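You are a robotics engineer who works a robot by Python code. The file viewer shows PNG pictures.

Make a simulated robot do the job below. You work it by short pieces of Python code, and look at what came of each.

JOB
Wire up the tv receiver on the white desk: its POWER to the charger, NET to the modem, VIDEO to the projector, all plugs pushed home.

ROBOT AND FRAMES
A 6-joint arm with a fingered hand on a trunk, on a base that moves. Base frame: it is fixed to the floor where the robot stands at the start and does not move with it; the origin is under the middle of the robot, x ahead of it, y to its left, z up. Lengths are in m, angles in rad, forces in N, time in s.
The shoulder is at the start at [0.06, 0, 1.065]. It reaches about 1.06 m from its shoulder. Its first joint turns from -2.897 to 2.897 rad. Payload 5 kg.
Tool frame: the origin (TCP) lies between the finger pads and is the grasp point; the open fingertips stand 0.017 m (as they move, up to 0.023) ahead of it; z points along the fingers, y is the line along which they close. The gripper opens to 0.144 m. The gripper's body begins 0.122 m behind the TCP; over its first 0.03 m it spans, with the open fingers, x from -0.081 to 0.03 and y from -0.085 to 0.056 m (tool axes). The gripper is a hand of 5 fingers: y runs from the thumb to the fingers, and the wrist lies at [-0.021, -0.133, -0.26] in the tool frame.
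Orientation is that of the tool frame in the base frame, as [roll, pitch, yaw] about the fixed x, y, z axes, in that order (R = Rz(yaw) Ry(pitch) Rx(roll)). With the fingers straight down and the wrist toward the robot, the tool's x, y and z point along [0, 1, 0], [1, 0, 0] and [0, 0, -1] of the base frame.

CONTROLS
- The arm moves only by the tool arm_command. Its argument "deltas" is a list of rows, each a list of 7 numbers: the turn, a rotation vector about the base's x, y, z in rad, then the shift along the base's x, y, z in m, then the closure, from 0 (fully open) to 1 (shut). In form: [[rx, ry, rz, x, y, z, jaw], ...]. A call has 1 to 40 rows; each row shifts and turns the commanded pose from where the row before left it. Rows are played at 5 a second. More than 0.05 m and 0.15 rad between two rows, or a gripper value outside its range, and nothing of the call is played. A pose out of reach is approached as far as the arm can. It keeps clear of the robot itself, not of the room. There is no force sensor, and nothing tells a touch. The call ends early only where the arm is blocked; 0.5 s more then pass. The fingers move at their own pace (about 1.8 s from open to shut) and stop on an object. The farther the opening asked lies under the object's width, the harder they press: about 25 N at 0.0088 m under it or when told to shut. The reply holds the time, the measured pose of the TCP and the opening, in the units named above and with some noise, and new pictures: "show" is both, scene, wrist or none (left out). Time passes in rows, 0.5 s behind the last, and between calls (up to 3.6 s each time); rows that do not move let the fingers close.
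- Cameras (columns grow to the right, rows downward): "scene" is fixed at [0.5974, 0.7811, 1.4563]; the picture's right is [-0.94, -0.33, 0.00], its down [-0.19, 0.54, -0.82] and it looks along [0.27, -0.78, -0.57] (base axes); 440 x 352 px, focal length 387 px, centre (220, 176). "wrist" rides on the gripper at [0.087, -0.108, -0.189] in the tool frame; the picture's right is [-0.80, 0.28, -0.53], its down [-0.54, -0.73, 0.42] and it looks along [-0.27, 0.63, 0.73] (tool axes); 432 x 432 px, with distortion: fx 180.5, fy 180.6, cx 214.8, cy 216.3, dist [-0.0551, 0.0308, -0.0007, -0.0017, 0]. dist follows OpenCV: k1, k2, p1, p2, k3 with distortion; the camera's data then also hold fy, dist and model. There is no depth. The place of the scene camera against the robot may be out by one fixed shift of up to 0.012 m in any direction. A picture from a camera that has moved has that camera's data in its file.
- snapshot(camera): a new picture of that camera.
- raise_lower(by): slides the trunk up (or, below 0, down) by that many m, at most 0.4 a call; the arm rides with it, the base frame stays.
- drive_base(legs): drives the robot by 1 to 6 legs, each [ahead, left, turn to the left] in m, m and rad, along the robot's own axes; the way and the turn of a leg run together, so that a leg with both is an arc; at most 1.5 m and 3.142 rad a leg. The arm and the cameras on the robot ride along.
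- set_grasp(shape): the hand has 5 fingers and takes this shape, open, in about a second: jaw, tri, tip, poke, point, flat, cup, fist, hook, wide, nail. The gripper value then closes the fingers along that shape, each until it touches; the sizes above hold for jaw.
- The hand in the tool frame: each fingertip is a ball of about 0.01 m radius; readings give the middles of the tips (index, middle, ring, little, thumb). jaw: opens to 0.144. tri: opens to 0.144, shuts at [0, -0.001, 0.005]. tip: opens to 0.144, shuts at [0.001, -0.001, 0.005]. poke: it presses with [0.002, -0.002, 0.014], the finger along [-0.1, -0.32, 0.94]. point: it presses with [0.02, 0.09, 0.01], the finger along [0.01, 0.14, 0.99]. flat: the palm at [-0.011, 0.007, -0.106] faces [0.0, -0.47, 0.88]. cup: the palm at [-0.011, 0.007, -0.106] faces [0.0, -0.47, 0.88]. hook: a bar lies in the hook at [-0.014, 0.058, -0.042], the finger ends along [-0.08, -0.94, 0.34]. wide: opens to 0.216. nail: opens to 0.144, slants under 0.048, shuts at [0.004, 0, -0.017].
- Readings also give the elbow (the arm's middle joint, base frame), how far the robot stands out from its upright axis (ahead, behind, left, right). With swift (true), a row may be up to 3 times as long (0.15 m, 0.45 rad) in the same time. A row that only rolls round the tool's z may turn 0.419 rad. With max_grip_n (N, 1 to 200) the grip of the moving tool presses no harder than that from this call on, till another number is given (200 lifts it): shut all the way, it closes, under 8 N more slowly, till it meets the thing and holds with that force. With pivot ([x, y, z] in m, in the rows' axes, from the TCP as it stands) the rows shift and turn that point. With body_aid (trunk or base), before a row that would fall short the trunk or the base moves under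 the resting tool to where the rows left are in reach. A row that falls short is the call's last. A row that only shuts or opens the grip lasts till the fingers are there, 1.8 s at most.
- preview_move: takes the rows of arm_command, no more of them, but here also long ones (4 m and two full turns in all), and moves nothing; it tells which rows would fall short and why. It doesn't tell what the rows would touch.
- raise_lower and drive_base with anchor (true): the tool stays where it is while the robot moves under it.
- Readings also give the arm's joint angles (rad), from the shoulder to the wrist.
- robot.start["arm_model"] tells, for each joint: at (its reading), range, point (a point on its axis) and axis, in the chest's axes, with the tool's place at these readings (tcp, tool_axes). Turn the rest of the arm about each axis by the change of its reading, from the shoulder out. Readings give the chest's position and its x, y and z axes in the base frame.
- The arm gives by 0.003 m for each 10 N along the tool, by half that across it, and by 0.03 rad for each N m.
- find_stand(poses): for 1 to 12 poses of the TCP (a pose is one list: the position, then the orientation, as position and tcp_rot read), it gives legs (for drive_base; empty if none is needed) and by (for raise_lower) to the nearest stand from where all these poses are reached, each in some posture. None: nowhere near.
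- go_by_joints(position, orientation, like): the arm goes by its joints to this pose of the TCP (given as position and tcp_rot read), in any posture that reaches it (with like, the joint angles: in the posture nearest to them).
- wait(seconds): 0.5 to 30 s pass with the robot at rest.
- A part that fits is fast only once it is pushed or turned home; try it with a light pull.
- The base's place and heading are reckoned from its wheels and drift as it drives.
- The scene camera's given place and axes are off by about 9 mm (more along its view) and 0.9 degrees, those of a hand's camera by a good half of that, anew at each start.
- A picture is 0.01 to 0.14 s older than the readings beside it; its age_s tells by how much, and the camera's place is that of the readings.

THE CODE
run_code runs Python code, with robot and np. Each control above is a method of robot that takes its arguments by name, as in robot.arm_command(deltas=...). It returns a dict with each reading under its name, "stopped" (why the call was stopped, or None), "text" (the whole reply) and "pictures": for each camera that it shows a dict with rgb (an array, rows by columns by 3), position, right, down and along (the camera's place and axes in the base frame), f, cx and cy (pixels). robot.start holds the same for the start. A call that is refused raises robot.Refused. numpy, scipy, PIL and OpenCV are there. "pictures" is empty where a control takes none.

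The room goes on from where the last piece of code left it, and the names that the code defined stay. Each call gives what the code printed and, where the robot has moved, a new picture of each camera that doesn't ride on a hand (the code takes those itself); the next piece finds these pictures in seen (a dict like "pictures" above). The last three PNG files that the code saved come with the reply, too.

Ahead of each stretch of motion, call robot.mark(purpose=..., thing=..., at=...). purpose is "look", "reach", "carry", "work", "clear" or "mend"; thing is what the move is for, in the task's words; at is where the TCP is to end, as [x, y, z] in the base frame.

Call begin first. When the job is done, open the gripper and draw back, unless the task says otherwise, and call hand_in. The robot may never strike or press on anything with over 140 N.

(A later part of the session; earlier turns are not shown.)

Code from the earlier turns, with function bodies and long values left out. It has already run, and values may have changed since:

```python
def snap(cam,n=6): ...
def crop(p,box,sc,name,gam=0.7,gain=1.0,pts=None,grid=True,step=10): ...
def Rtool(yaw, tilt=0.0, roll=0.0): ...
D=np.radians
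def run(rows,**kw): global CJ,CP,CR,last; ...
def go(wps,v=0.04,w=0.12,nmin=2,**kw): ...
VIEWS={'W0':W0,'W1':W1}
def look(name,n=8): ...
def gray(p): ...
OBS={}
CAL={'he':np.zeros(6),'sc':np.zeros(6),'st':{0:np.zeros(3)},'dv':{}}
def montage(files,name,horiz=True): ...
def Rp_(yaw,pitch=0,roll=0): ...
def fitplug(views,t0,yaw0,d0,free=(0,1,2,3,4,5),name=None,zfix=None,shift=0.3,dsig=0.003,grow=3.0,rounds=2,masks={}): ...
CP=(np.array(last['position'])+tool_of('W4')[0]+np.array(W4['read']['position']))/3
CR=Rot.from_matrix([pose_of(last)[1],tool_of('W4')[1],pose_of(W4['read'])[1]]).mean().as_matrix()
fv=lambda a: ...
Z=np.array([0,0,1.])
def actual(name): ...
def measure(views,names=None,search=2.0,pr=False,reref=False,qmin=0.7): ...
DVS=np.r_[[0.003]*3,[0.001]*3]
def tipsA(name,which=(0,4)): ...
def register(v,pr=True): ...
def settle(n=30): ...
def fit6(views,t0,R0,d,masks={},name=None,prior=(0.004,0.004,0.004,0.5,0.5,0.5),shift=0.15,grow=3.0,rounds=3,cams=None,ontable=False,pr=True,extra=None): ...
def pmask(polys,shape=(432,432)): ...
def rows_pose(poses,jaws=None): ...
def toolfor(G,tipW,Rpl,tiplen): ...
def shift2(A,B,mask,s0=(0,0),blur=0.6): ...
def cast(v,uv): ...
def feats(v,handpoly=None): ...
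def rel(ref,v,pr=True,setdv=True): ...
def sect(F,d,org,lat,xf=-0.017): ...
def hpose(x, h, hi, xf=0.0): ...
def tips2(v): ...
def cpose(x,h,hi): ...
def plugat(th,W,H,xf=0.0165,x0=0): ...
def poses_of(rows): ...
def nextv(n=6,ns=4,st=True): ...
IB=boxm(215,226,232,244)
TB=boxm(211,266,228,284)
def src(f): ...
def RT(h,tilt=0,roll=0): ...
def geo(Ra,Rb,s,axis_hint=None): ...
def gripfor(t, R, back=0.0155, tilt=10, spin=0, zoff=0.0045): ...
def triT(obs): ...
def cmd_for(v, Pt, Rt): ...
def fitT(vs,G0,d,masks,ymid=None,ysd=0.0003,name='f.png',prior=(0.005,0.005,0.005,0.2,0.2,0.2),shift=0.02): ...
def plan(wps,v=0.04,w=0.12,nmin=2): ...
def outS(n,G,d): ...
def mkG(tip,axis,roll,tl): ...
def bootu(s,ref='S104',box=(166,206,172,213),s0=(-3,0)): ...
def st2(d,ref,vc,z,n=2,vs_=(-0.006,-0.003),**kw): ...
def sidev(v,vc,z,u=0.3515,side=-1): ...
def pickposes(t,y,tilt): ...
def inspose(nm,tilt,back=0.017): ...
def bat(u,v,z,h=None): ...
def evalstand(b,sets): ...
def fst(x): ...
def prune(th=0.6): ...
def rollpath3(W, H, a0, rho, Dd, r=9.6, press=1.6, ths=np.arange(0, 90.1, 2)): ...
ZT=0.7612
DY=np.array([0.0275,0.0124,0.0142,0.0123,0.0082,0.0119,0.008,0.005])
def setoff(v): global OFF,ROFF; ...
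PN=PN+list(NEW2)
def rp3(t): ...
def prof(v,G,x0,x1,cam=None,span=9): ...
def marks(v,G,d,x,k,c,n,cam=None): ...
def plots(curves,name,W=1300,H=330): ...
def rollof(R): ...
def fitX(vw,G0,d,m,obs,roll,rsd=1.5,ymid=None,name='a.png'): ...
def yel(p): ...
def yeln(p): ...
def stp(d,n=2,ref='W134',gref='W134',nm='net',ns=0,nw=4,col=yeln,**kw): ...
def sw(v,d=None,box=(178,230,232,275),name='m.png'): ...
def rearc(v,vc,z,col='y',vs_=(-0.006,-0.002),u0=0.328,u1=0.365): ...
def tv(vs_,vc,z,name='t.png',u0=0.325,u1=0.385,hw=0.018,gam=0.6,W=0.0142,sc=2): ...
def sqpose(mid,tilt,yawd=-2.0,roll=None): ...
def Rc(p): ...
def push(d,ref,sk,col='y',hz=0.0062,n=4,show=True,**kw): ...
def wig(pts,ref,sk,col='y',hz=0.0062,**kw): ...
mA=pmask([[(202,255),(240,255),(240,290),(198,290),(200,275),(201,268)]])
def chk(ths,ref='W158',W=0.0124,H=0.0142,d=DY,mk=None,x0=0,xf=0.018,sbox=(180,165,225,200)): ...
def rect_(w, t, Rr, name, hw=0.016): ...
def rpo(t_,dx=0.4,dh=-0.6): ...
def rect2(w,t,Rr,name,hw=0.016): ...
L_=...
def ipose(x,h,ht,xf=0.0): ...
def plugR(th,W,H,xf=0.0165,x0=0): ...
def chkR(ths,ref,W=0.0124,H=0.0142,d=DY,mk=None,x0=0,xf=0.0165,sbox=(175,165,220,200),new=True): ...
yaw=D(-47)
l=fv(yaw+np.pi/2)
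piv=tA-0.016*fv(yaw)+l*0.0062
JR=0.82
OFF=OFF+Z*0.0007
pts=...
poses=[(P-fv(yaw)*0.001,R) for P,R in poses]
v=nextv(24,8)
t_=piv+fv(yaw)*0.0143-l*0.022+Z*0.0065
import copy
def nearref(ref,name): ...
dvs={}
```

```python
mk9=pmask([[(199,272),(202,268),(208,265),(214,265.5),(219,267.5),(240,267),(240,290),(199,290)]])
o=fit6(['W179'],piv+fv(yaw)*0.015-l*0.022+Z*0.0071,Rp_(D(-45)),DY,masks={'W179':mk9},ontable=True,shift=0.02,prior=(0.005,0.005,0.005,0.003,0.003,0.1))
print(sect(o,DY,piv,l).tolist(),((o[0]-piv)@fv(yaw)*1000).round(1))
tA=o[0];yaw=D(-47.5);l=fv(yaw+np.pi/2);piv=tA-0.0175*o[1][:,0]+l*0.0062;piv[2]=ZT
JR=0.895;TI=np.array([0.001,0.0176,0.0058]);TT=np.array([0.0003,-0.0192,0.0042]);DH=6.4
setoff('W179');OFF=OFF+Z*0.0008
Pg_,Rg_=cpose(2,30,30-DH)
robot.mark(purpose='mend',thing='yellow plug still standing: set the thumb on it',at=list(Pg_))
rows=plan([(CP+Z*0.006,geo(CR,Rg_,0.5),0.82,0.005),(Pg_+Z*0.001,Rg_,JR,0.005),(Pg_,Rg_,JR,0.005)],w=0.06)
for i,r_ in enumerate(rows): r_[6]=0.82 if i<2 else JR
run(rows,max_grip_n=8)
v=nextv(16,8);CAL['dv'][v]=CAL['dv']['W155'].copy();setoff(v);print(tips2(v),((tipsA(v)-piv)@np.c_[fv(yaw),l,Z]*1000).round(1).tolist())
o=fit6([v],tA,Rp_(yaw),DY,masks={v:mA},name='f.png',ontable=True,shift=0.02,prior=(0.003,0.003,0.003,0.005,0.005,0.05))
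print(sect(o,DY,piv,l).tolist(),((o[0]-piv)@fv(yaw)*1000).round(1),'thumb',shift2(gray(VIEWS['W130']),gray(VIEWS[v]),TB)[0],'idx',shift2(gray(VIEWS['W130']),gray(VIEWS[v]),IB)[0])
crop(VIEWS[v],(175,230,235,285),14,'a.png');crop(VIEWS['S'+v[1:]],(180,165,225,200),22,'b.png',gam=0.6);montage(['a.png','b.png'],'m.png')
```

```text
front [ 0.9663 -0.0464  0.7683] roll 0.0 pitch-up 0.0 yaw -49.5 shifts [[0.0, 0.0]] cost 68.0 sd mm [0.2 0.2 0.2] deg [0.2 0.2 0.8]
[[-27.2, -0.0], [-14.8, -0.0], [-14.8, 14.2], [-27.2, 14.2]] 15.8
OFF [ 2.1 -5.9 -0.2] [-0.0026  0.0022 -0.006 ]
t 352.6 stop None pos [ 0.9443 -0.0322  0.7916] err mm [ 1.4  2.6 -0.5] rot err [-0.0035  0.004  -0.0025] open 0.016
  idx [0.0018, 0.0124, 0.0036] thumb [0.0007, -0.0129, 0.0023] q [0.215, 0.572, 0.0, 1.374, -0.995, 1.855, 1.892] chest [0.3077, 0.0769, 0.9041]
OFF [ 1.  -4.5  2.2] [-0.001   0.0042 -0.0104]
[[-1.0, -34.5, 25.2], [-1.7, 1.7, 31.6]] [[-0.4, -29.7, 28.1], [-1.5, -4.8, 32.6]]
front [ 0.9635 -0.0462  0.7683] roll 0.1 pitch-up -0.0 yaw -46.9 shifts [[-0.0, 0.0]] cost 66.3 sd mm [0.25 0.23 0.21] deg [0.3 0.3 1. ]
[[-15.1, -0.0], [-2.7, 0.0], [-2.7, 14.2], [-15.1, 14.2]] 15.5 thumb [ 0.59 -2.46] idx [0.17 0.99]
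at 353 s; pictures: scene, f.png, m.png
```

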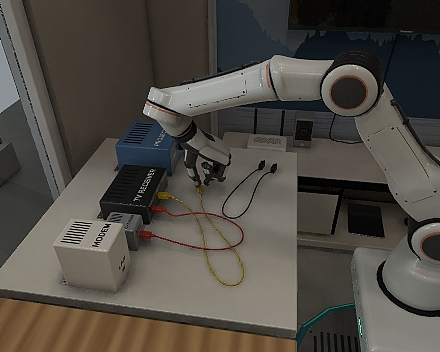

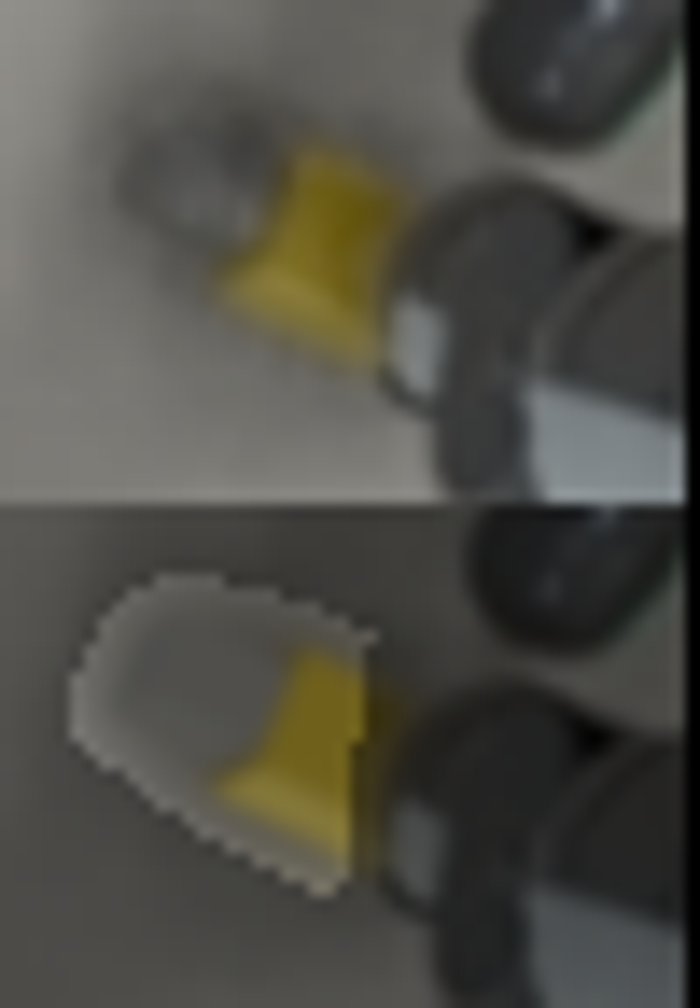

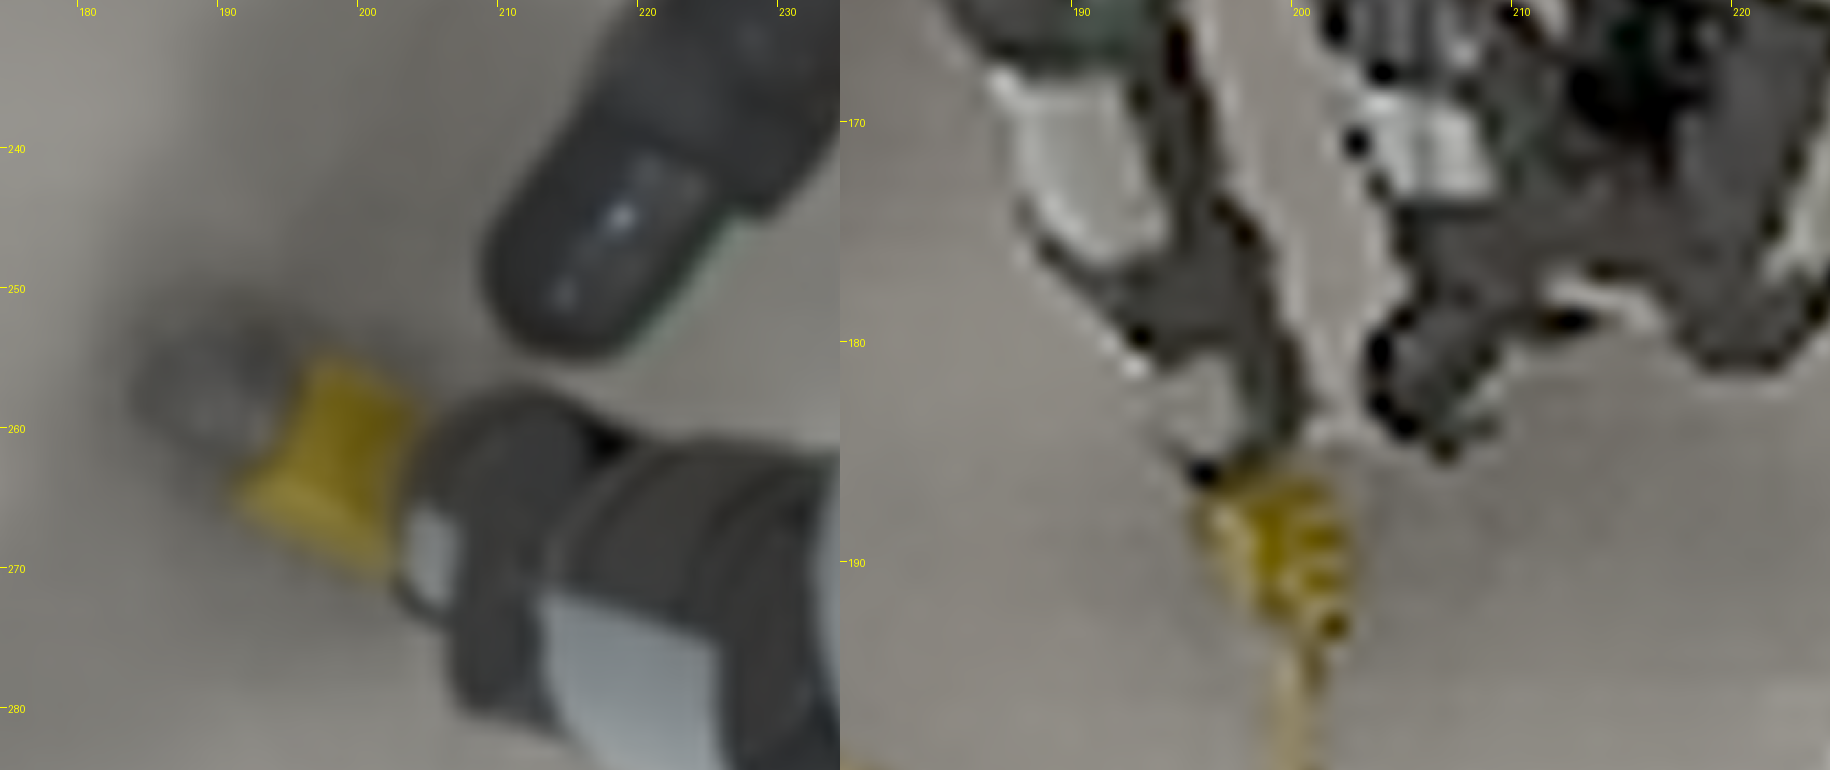

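```python
piv=piv-l*0.0027-fv(yaw)*0.0015
JR=0.868;TI=np.array([0.0008,0.0196,0.006]);TT=np.array([0.0002,-0.0212,0.0044]);DH=7.1
Pg_,Rg_=cpose(2,30,30-DH)
run(rows_pose([((CP+Pg_)/2,geo(CR,Rg_,0.5)),(Pg_,Rg_)],[JR]*2))
v=nextv(16,8);CAL['dv'][v]=CAL['dv']['W155'].copy();setoff(v);print(tips2(v),((tipsA(v)-piv)@np.c_[fv(yaw),l,Z]*1000).round(1).tolist())
o=fit6([v],o[0],Rp_(yaw),DY,masks={v:pmask([[(201,257),(240,257),(240,295),(197,295),(199,277),(200,270)]])},name='f.png',ontable=True,shift=0.02,prior=(0.003,0.003,0.003,0.005,0.005,0.05))
print(sect(o,DY,piv,l).tolist(),((o[0]-piv)@fv(yaw)*1000).round(1),'thumb',shift2(gray(VIEWS['W130']),gray(VIEWS[v]),TB,s0=(0,2))[0],'idx',shift2(gray(VIEWS['W130']),gray(VIEWS[v]),IB,s0=(1,-1.5))[0])
crop(VIEWS[v],(175,230,235,285),14,'a.png');crop(VIEWS['S'+v[1:]],(180,165,225,200),22,'b.png',gam=0.6);montage(['a.png','b.png'],'m.png')
```

```text
t 353.5 stop None pos [ 0.9421 -0.0368  0.7902] err mm [ 2.2  1.3 -0.2] rot err [-0.      0.0023  0.0008] open 0.0174
  idx [0.0012, 0.0197, 0.0064] thumb [-0.0003, -0.0196, 0.0048] q [0.223, 0.559, 0.0, 1.398, -0.983, 1.824, 1.899] chest [0.3077, 0.0769, 0.9041]
OFF [ 2.  -6.1  1.4] [-0.0005  0.0011 -0.0063]
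[[2.7, -38.1, 22.0], [1.8, 2.1, 29.2]] [[3.1, -38.1, 21.6], [1.3, 0.6, 28.6]]
front [ 0.9651 -0.0461  0.7683] roll -0.0 pitch-up -0.0 yaw -46.5 shifts [[0.0, 0.0]] cost 67.1 sd mm [0.22 0.28 0.21] deg [0.3 0.3 1.2]
[[-11.3, -0.0], [1.1, -0.0], [1.1, 14.2], [-11.3, 14.2]] 18.0 thumb [-0.16  1.27] idx [ 0.8  -1.11]
at 353 s; pictures: scene, f.png, m.png
```

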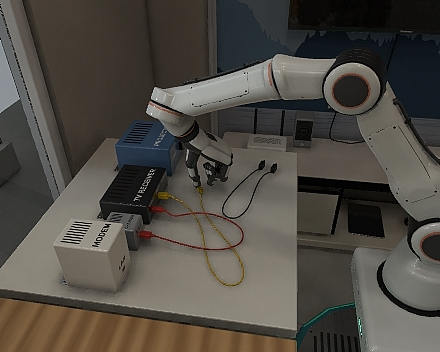

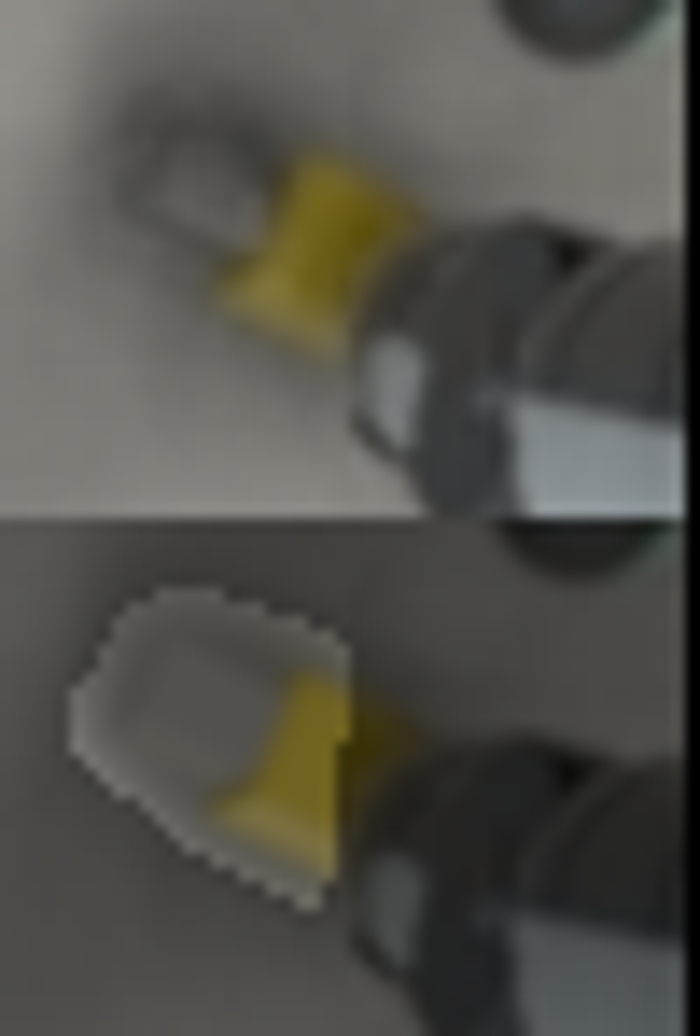

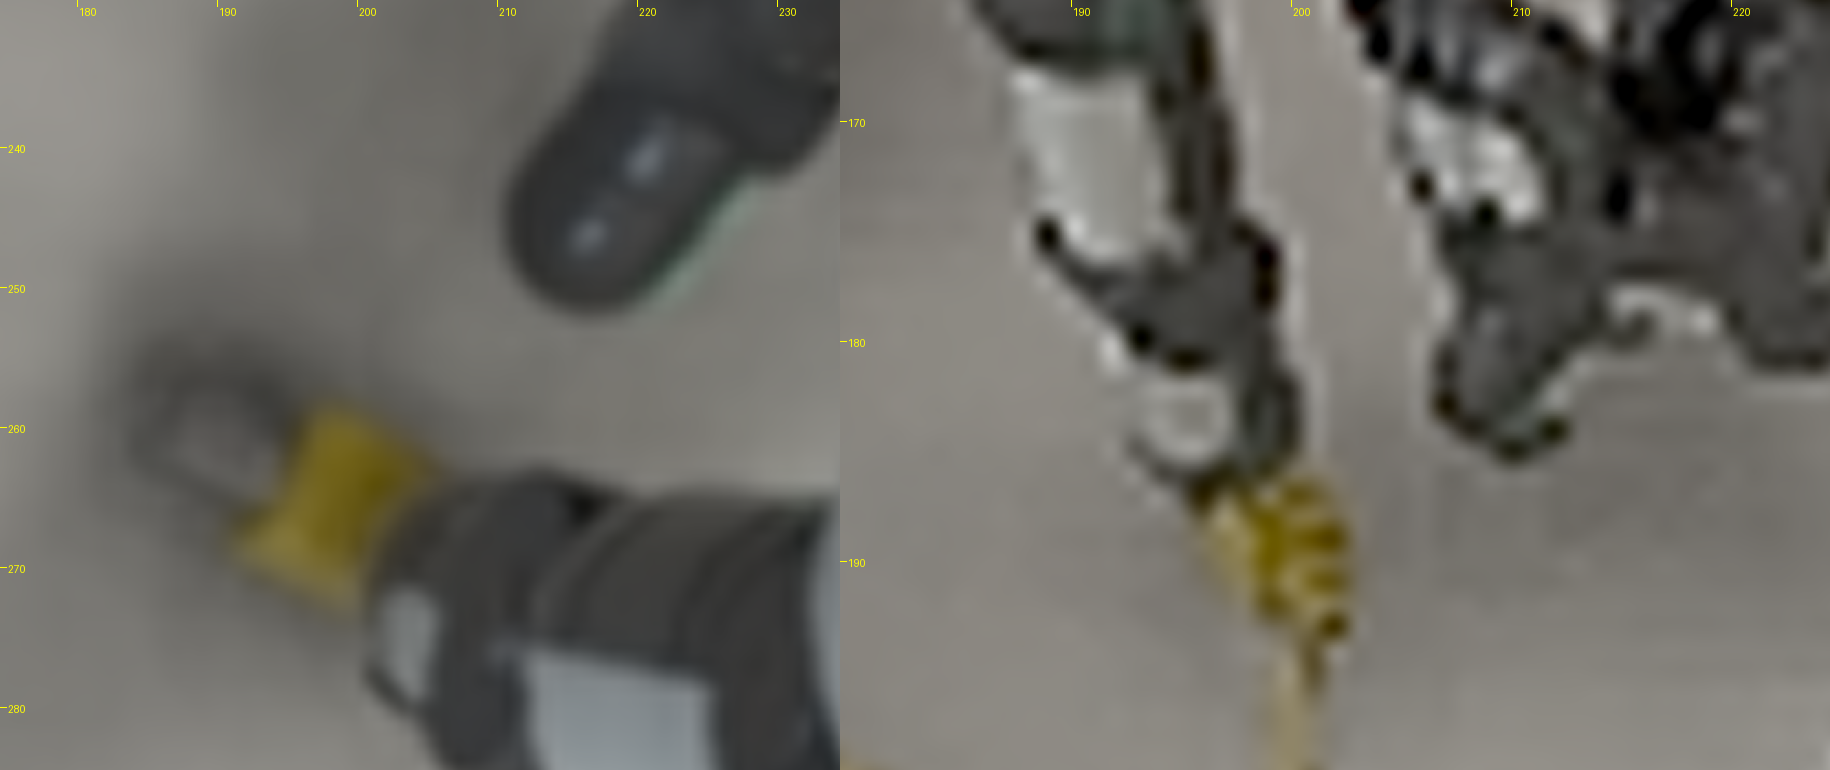

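```python
import time
for f in [cpose, ipose, hpose, rollpath3, rp3, setoff, chk, chkR, nextv, run, plan, go, rows_pose, poses_of, sect, tips2, tipsA, plugat, plugR]:
    try:
        print(src(f))
    except Exception as e:
        print('ERR', f, e)
```

```text
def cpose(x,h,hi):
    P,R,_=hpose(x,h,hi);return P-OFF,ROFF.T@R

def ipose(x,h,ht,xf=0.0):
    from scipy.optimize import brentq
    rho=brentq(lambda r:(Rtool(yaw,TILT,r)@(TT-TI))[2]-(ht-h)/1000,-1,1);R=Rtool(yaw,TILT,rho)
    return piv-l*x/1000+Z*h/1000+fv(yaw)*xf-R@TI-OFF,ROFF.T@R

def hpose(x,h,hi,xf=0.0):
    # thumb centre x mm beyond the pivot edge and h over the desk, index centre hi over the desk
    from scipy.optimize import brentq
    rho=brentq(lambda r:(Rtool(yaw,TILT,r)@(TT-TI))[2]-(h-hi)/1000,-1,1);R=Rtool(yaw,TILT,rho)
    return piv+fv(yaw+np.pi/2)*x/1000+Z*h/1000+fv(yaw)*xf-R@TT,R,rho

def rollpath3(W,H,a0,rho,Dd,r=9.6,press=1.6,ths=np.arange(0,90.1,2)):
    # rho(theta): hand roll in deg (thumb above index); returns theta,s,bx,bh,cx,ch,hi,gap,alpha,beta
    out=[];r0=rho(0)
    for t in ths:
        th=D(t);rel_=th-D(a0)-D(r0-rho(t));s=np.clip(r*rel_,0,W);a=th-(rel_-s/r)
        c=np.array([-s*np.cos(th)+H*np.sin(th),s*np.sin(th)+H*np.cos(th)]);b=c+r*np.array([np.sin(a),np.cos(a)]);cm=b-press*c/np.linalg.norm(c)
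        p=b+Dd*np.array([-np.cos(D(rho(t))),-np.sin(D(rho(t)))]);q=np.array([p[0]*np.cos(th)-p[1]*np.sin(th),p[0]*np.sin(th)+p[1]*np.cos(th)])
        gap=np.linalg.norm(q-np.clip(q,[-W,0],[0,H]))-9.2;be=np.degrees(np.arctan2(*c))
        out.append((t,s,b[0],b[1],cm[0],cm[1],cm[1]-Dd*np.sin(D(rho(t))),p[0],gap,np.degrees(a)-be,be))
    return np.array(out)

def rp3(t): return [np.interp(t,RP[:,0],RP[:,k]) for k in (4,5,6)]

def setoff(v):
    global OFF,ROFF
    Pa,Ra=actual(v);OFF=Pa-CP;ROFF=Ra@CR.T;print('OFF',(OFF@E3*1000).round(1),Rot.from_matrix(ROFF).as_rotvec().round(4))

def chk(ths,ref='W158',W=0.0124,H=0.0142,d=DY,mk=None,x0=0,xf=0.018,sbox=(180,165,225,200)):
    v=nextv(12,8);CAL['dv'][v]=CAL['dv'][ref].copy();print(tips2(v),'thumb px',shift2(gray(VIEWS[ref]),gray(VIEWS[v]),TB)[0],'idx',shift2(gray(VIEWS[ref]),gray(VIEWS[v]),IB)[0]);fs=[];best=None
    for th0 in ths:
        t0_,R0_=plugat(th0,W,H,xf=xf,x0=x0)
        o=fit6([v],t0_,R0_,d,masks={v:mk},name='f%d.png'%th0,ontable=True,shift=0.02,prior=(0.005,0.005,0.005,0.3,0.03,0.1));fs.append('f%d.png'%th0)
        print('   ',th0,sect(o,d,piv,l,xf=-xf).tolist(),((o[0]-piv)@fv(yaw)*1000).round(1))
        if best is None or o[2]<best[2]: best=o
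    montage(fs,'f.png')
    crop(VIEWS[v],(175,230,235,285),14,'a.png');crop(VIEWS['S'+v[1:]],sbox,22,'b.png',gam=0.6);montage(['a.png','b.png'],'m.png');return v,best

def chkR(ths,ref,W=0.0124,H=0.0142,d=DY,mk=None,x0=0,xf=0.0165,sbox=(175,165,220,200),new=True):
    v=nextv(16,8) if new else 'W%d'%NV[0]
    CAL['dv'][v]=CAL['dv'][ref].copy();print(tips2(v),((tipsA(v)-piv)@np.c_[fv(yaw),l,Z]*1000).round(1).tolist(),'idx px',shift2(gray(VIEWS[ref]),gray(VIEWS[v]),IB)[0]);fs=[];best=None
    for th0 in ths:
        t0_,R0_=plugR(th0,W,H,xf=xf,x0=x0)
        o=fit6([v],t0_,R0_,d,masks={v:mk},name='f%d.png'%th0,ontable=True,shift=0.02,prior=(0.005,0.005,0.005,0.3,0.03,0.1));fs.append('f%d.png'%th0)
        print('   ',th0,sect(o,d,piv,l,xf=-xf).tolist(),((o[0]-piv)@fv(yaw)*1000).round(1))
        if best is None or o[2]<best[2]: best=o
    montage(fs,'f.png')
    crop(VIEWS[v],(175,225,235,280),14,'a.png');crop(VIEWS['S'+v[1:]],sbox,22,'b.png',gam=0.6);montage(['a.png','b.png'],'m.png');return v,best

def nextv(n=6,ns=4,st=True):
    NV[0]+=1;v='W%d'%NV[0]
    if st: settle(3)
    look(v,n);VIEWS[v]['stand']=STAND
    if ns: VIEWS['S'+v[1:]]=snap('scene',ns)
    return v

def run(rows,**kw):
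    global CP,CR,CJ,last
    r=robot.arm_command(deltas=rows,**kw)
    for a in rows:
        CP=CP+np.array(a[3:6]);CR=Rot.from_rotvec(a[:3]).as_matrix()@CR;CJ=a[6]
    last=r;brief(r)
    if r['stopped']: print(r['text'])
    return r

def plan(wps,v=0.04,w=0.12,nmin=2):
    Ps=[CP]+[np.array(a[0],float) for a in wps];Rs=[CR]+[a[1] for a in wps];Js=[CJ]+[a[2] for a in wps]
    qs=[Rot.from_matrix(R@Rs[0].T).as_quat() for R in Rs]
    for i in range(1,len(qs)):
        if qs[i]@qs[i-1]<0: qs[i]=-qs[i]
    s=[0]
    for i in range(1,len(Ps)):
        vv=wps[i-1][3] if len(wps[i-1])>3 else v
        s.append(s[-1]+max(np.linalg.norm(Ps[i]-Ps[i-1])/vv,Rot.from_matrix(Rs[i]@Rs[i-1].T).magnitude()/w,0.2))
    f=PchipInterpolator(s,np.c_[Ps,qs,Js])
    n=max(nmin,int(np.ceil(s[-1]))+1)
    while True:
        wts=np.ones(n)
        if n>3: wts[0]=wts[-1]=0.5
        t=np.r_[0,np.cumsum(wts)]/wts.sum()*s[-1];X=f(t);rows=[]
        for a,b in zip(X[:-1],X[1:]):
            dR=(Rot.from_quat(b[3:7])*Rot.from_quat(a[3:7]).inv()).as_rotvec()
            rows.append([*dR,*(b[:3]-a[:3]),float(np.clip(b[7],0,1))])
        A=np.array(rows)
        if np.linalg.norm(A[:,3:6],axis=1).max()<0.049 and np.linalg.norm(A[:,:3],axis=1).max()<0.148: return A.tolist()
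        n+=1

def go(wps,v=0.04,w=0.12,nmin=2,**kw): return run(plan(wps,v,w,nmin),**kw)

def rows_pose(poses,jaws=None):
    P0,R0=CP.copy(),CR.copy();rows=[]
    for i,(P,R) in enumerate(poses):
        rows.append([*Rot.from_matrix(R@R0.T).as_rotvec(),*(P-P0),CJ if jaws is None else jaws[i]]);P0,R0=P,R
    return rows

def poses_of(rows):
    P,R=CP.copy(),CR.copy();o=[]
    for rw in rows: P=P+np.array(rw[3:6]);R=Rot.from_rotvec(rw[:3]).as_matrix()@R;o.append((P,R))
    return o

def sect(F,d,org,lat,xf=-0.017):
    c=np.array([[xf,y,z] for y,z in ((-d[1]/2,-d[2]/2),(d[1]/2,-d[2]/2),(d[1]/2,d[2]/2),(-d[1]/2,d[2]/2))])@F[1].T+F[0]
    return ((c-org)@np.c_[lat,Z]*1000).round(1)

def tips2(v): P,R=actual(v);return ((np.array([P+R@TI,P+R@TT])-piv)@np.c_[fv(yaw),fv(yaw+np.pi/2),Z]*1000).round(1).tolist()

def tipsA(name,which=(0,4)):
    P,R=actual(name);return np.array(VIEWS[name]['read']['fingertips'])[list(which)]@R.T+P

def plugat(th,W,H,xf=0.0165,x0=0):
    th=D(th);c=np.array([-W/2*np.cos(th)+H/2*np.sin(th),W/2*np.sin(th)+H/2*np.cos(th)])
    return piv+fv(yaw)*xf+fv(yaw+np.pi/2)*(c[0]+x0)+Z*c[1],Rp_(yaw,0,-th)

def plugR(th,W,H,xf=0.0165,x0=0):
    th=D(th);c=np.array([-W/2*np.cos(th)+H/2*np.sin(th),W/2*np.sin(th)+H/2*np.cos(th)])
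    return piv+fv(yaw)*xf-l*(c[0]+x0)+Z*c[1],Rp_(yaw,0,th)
at 353 s; pictures: none, as the robot has not moved
```

```python
from PIL import Image
s=snap('scene',8);w=snap('wrist',8)
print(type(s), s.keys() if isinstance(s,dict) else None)
Image.fromarray(np.clip(s['rgb'],0,255).astype(np.uint8)).resize((1320,1056),Image.LANCZOS).save('s.png')
Image.fromarray(np.clip(w['rgb'],0,255).astype(np.uint8)).resize((1296,1296),Image.LANCZOS).save('w.png')
for f in [snap, look, settle, crop, fit6, fitplug, fitT, fitX, mkG, toolfor, cmd_for, gripfor, sqpose, push, wig, stp, Rtool, RT, Rp_, fv, actual, register, rel]:
    try:
        print(src(f))
    except Exception as e:
        print('ERR', f, e)
```

```text
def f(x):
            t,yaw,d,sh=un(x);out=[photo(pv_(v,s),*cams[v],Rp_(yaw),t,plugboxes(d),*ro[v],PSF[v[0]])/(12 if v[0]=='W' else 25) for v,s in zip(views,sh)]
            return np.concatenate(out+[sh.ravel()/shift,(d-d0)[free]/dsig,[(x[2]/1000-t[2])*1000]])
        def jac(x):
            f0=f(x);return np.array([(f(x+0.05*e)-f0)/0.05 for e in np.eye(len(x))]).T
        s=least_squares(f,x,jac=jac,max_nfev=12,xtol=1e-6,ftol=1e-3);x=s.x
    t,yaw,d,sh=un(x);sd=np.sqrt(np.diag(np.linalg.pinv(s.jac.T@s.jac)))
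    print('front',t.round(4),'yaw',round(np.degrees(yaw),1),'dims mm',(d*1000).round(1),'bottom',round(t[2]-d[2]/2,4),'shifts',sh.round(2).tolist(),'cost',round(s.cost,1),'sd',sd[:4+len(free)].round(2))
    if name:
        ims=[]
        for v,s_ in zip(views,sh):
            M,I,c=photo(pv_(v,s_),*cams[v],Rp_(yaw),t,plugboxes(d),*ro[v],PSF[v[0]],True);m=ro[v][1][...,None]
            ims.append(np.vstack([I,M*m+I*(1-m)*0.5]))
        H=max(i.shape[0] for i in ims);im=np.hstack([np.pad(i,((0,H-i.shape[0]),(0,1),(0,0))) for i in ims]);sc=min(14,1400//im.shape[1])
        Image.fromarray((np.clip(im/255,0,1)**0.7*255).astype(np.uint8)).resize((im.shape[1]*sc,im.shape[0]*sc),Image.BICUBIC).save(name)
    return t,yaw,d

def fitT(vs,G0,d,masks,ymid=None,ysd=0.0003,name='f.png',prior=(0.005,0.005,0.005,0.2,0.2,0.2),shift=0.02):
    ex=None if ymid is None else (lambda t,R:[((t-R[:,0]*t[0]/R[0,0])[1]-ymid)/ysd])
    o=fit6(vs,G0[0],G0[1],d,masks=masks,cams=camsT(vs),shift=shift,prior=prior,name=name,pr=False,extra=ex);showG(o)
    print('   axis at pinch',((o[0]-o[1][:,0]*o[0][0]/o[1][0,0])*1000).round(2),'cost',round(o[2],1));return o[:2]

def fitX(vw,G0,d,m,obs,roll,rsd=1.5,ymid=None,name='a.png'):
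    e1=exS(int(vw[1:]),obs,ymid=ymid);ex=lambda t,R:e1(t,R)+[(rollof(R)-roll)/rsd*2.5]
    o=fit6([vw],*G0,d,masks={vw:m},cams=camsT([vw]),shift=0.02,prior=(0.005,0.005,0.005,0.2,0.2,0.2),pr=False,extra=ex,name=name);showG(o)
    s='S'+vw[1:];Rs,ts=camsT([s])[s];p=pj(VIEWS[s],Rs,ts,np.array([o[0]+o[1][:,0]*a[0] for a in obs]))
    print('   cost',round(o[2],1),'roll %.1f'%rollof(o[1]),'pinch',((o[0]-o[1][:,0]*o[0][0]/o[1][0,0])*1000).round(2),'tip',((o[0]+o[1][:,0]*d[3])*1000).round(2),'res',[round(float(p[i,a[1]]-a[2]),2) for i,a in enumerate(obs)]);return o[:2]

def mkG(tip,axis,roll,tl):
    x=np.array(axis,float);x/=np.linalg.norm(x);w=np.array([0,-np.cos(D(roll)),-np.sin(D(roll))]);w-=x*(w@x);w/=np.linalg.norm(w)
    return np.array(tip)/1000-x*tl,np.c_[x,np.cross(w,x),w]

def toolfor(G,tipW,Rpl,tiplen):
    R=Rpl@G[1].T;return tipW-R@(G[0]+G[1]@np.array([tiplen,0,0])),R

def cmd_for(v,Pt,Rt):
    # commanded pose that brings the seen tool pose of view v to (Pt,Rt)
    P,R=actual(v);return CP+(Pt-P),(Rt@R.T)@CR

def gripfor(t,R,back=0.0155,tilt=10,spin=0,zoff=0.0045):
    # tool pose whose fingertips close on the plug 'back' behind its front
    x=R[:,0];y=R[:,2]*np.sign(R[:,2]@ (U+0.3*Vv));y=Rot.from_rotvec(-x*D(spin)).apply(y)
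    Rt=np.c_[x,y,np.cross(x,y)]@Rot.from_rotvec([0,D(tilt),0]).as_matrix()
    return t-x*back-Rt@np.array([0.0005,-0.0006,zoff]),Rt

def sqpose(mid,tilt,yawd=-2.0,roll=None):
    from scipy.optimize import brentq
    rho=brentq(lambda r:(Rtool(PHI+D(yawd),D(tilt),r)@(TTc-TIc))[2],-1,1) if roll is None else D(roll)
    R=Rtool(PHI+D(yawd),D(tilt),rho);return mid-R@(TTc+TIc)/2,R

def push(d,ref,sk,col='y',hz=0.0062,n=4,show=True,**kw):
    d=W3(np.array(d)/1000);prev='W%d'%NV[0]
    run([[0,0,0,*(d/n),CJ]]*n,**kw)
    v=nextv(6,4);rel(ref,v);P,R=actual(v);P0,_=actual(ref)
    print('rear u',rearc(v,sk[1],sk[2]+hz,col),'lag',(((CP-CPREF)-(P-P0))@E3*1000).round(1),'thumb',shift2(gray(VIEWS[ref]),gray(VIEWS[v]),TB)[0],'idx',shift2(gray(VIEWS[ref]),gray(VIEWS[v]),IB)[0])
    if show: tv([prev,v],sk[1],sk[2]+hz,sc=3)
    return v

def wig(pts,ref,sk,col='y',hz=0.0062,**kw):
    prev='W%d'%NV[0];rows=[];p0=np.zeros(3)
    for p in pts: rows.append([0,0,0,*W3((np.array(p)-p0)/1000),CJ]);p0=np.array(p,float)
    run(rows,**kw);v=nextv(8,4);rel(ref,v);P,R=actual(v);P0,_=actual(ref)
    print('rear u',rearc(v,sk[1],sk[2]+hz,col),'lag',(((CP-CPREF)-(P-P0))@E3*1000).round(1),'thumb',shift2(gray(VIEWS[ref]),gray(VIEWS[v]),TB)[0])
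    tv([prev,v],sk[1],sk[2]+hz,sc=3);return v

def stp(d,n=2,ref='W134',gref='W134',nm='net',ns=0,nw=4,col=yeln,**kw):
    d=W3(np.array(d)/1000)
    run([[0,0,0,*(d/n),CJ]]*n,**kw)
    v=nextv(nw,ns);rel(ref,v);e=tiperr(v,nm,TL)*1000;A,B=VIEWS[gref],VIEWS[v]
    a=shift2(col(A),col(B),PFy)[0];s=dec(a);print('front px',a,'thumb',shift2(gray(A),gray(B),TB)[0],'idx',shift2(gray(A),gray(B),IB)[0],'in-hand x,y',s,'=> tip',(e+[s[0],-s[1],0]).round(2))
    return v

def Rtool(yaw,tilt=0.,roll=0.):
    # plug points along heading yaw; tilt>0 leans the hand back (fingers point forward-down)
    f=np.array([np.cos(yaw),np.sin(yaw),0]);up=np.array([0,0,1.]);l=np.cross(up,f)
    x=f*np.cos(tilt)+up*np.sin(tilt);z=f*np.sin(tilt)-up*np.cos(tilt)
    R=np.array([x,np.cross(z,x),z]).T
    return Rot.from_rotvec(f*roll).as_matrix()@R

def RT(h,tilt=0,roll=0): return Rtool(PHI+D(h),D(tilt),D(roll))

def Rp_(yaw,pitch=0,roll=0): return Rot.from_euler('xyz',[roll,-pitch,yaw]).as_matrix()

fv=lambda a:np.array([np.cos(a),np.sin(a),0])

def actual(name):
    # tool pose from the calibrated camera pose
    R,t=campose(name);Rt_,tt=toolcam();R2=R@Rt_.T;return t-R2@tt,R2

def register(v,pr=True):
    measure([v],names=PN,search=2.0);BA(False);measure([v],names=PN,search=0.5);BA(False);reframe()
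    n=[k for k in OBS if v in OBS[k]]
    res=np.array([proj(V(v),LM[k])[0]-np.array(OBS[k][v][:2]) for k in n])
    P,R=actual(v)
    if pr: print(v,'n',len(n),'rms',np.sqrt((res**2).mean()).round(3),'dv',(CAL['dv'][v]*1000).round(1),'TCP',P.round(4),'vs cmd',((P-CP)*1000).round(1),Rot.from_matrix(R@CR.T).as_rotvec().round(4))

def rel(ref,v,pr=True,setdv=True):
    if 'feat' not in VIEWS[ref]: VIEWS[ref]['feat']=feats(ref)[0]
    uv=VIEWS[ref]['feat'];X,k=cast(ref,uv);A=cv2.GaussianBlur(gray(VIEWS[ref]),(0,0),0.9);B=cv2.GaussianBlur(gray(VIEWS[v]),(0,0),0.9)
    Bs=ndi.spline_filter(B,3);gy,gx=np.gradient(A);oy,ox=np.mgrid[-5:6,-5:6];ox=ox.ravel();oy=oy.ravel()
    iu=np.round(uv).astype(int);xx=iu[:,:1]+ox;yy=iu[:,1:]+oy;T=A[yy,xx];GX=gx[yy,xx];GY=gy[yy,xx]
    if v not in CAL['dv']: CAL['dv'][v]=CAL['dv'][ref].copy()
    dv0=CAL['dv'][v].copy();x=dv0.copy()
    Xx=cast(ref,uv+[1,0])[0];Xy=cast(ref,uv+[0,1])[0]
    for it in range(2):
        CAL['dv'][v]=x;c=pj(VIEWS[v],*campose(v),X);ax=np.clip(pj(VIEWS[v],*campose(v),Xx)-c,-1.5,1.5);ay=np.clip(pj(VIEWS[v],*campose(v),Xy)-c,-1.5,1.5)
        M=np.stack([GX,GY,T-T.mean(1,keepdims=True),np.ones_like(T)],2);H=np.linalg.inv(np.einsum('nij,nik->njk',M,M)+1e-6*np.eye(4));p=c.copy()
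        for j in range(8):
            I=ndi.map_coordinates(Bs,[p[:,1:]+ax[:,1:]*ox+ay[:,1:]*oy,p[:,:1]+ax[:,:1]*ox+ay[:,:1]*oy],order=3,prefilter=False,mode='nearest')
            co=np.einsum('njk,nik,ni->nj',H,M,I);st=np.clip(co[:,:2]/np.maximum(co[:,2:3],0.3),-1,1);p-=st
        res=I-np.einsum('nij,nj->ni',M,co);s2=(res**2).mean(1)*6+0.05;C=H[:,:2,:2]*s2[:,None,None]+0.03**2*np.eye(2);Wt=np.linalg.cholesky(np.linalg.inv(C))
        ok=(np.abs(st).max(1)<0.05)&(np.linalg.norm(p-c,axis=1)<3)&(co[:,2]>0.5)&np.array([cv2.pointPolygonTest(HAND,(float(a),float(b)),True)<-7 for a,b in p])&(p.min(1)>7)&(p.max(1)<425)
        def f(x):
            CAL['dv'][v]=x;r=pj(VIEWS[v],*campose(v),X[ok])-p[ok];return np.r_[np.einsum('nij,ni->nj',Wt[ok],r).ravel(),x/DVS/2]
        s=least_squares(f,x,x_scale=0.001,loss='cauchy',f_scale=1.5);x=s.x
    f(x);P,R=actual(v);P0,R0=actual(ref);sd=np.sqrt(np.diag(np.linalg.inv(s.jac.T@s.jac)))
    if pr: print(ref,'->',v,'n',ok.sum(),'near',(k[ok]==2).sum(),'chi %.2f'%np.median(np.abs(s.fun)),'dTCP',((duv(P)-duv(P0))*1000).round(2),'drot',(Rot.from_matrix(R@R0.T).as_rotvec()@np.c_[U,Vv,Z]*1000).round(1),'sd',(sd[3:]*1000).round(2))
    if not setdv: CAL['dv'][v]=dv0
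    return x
at 353 s; pictures: s.png, w.png
```

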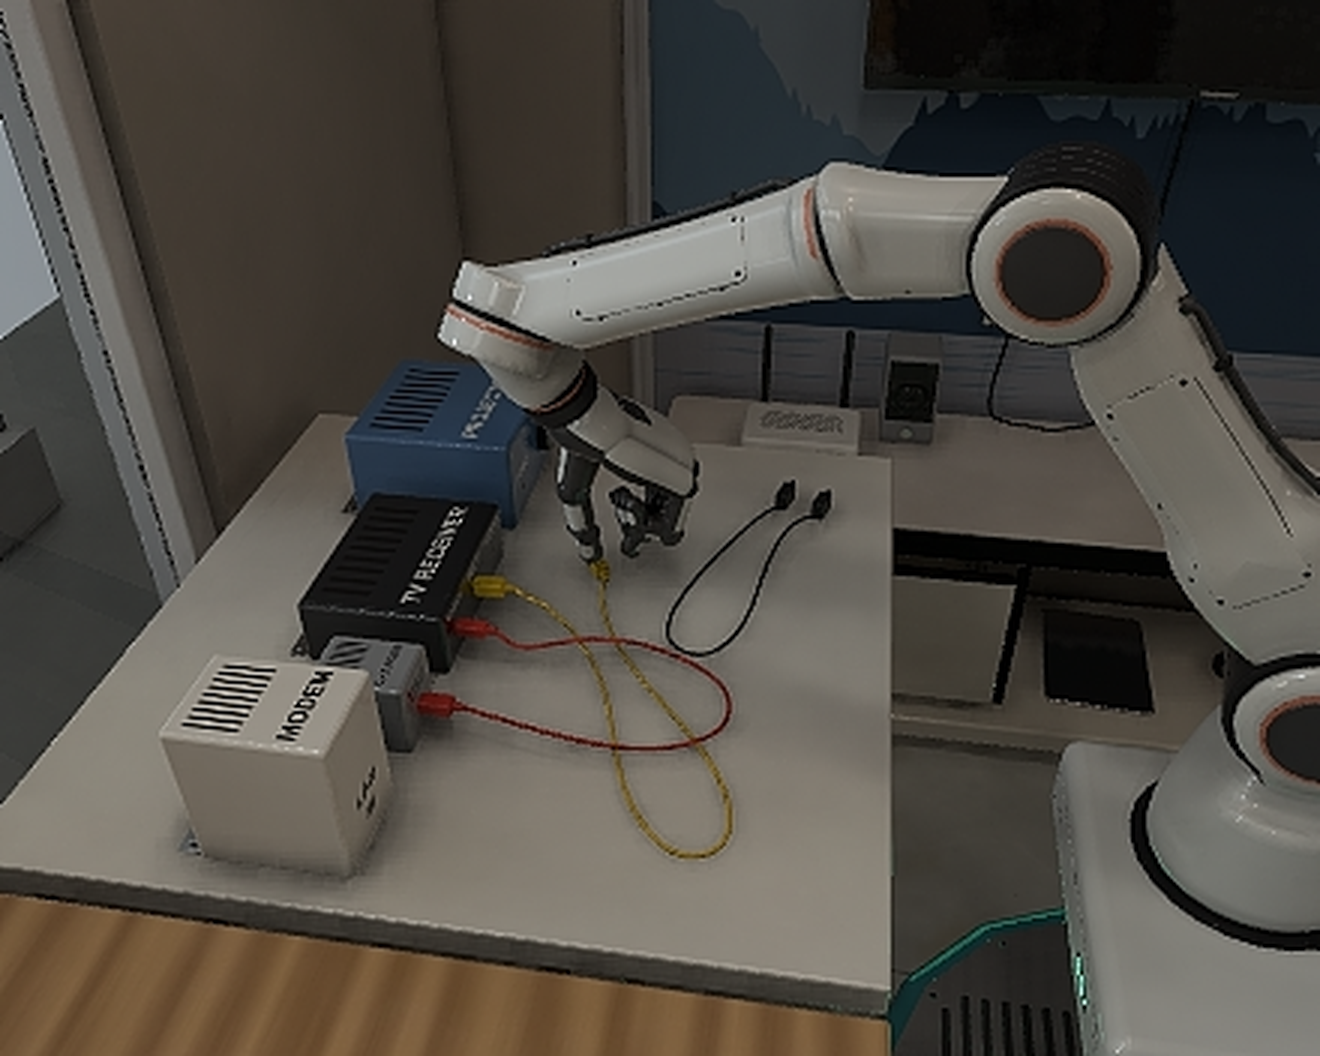

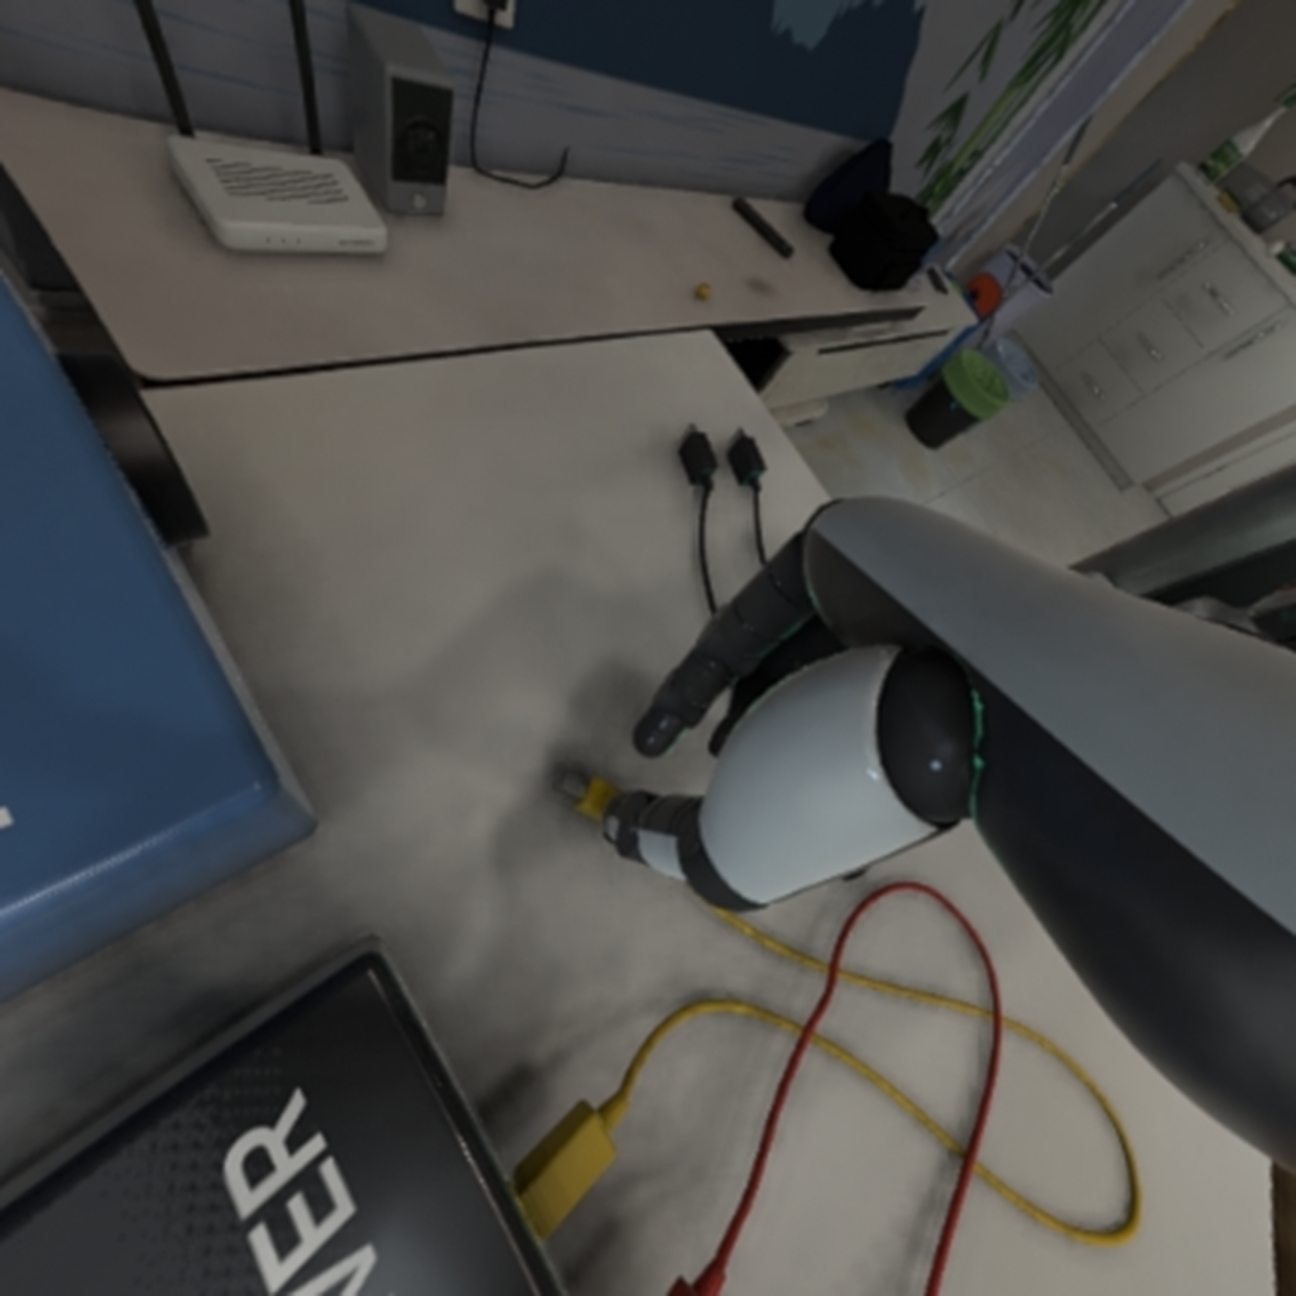

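```python
piv=piv+l*0.0011
print('now',tips2('W181'))
path=[(2,26.5),(2,24.4),(4.2,24.2),(6.4,23.7),(8.6,22.7)]
poses=[cpose(x,h,h-DH) for x,h in path]
robot.mark(purpose='mend',thing='yellow network plug for the modem',at=poses[-1][0].tolist())
rows=rows_pose(poses);print(np.round(np.array(rows)*1000,1))
run(rows)
v,b=chk([0,30],ref='W181',mk=mk9)
```

```text
now [[2.7, -39.2, 22.0], [1.8, 1.0, 29.2]]
[[ -0.5   3.   -4.1  -0.5   2.   -2.7 868. ]
 [  0.    0.    0.    0.    0.   -2.1 868. ]
 [ -0.    0.   -0.    1.6   1.5  -0.2 868. ]
 [  0.    0.    0.    1.6   1.5  -0.5 868. ]
 [  0.   -0.    0.    1.6   1.5  -1.  868. ]]
t 354.9 stop None pos [ 0.9455 -0.03    0.7847] err mm [1.3 1.6 0.8] rot err [-0.0003 -0.0028 -0.003 ] open 0.0192
  idx [0.0012, 0.0197, 0.0064] thumb [0.0005, -0.0204, 0.004] q [0.213, 0.578, 0.0, 1.382, -0.979, 1.829, 1.915] chest [0.3076, 0.077, 0.9041]
[[-0.3, -32.4, 15.9], [-0.8, 7.8, 23.1]] thumb px [-0.19  1.04] idx [ 0.   -0.02]
front [ 0.9655 -0.0439  0.7701] roll 25.3 pitch-up 0.2 yaw -52.9 shifts [[-0.01, -0.0]] cost 426.0 sd mm [0.17 0.12 0.3 ] deg [0.5 0.9 0.6]
    0 [[-5.0, -0.2], [6.2, 5.1], [0.2, 17.9], [-11.0, 12.6]] 16.6
front [ 0.9673 -0.0436  0.7713] roll -32.9 pitch-up 1.4 yaw -49.6 shifts [[0.0, -0.0]] cost 352.6 sd mm [0.27 0.13 0.33] deg [1.3 1.2 0.4]
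    30 [[-11.1, 7.0], [-0.7, 0.3], [7.0, 12.2], [-3.3, 19.0]] 17.7
at 355 s; pictures: scene, f.png, m.png
```

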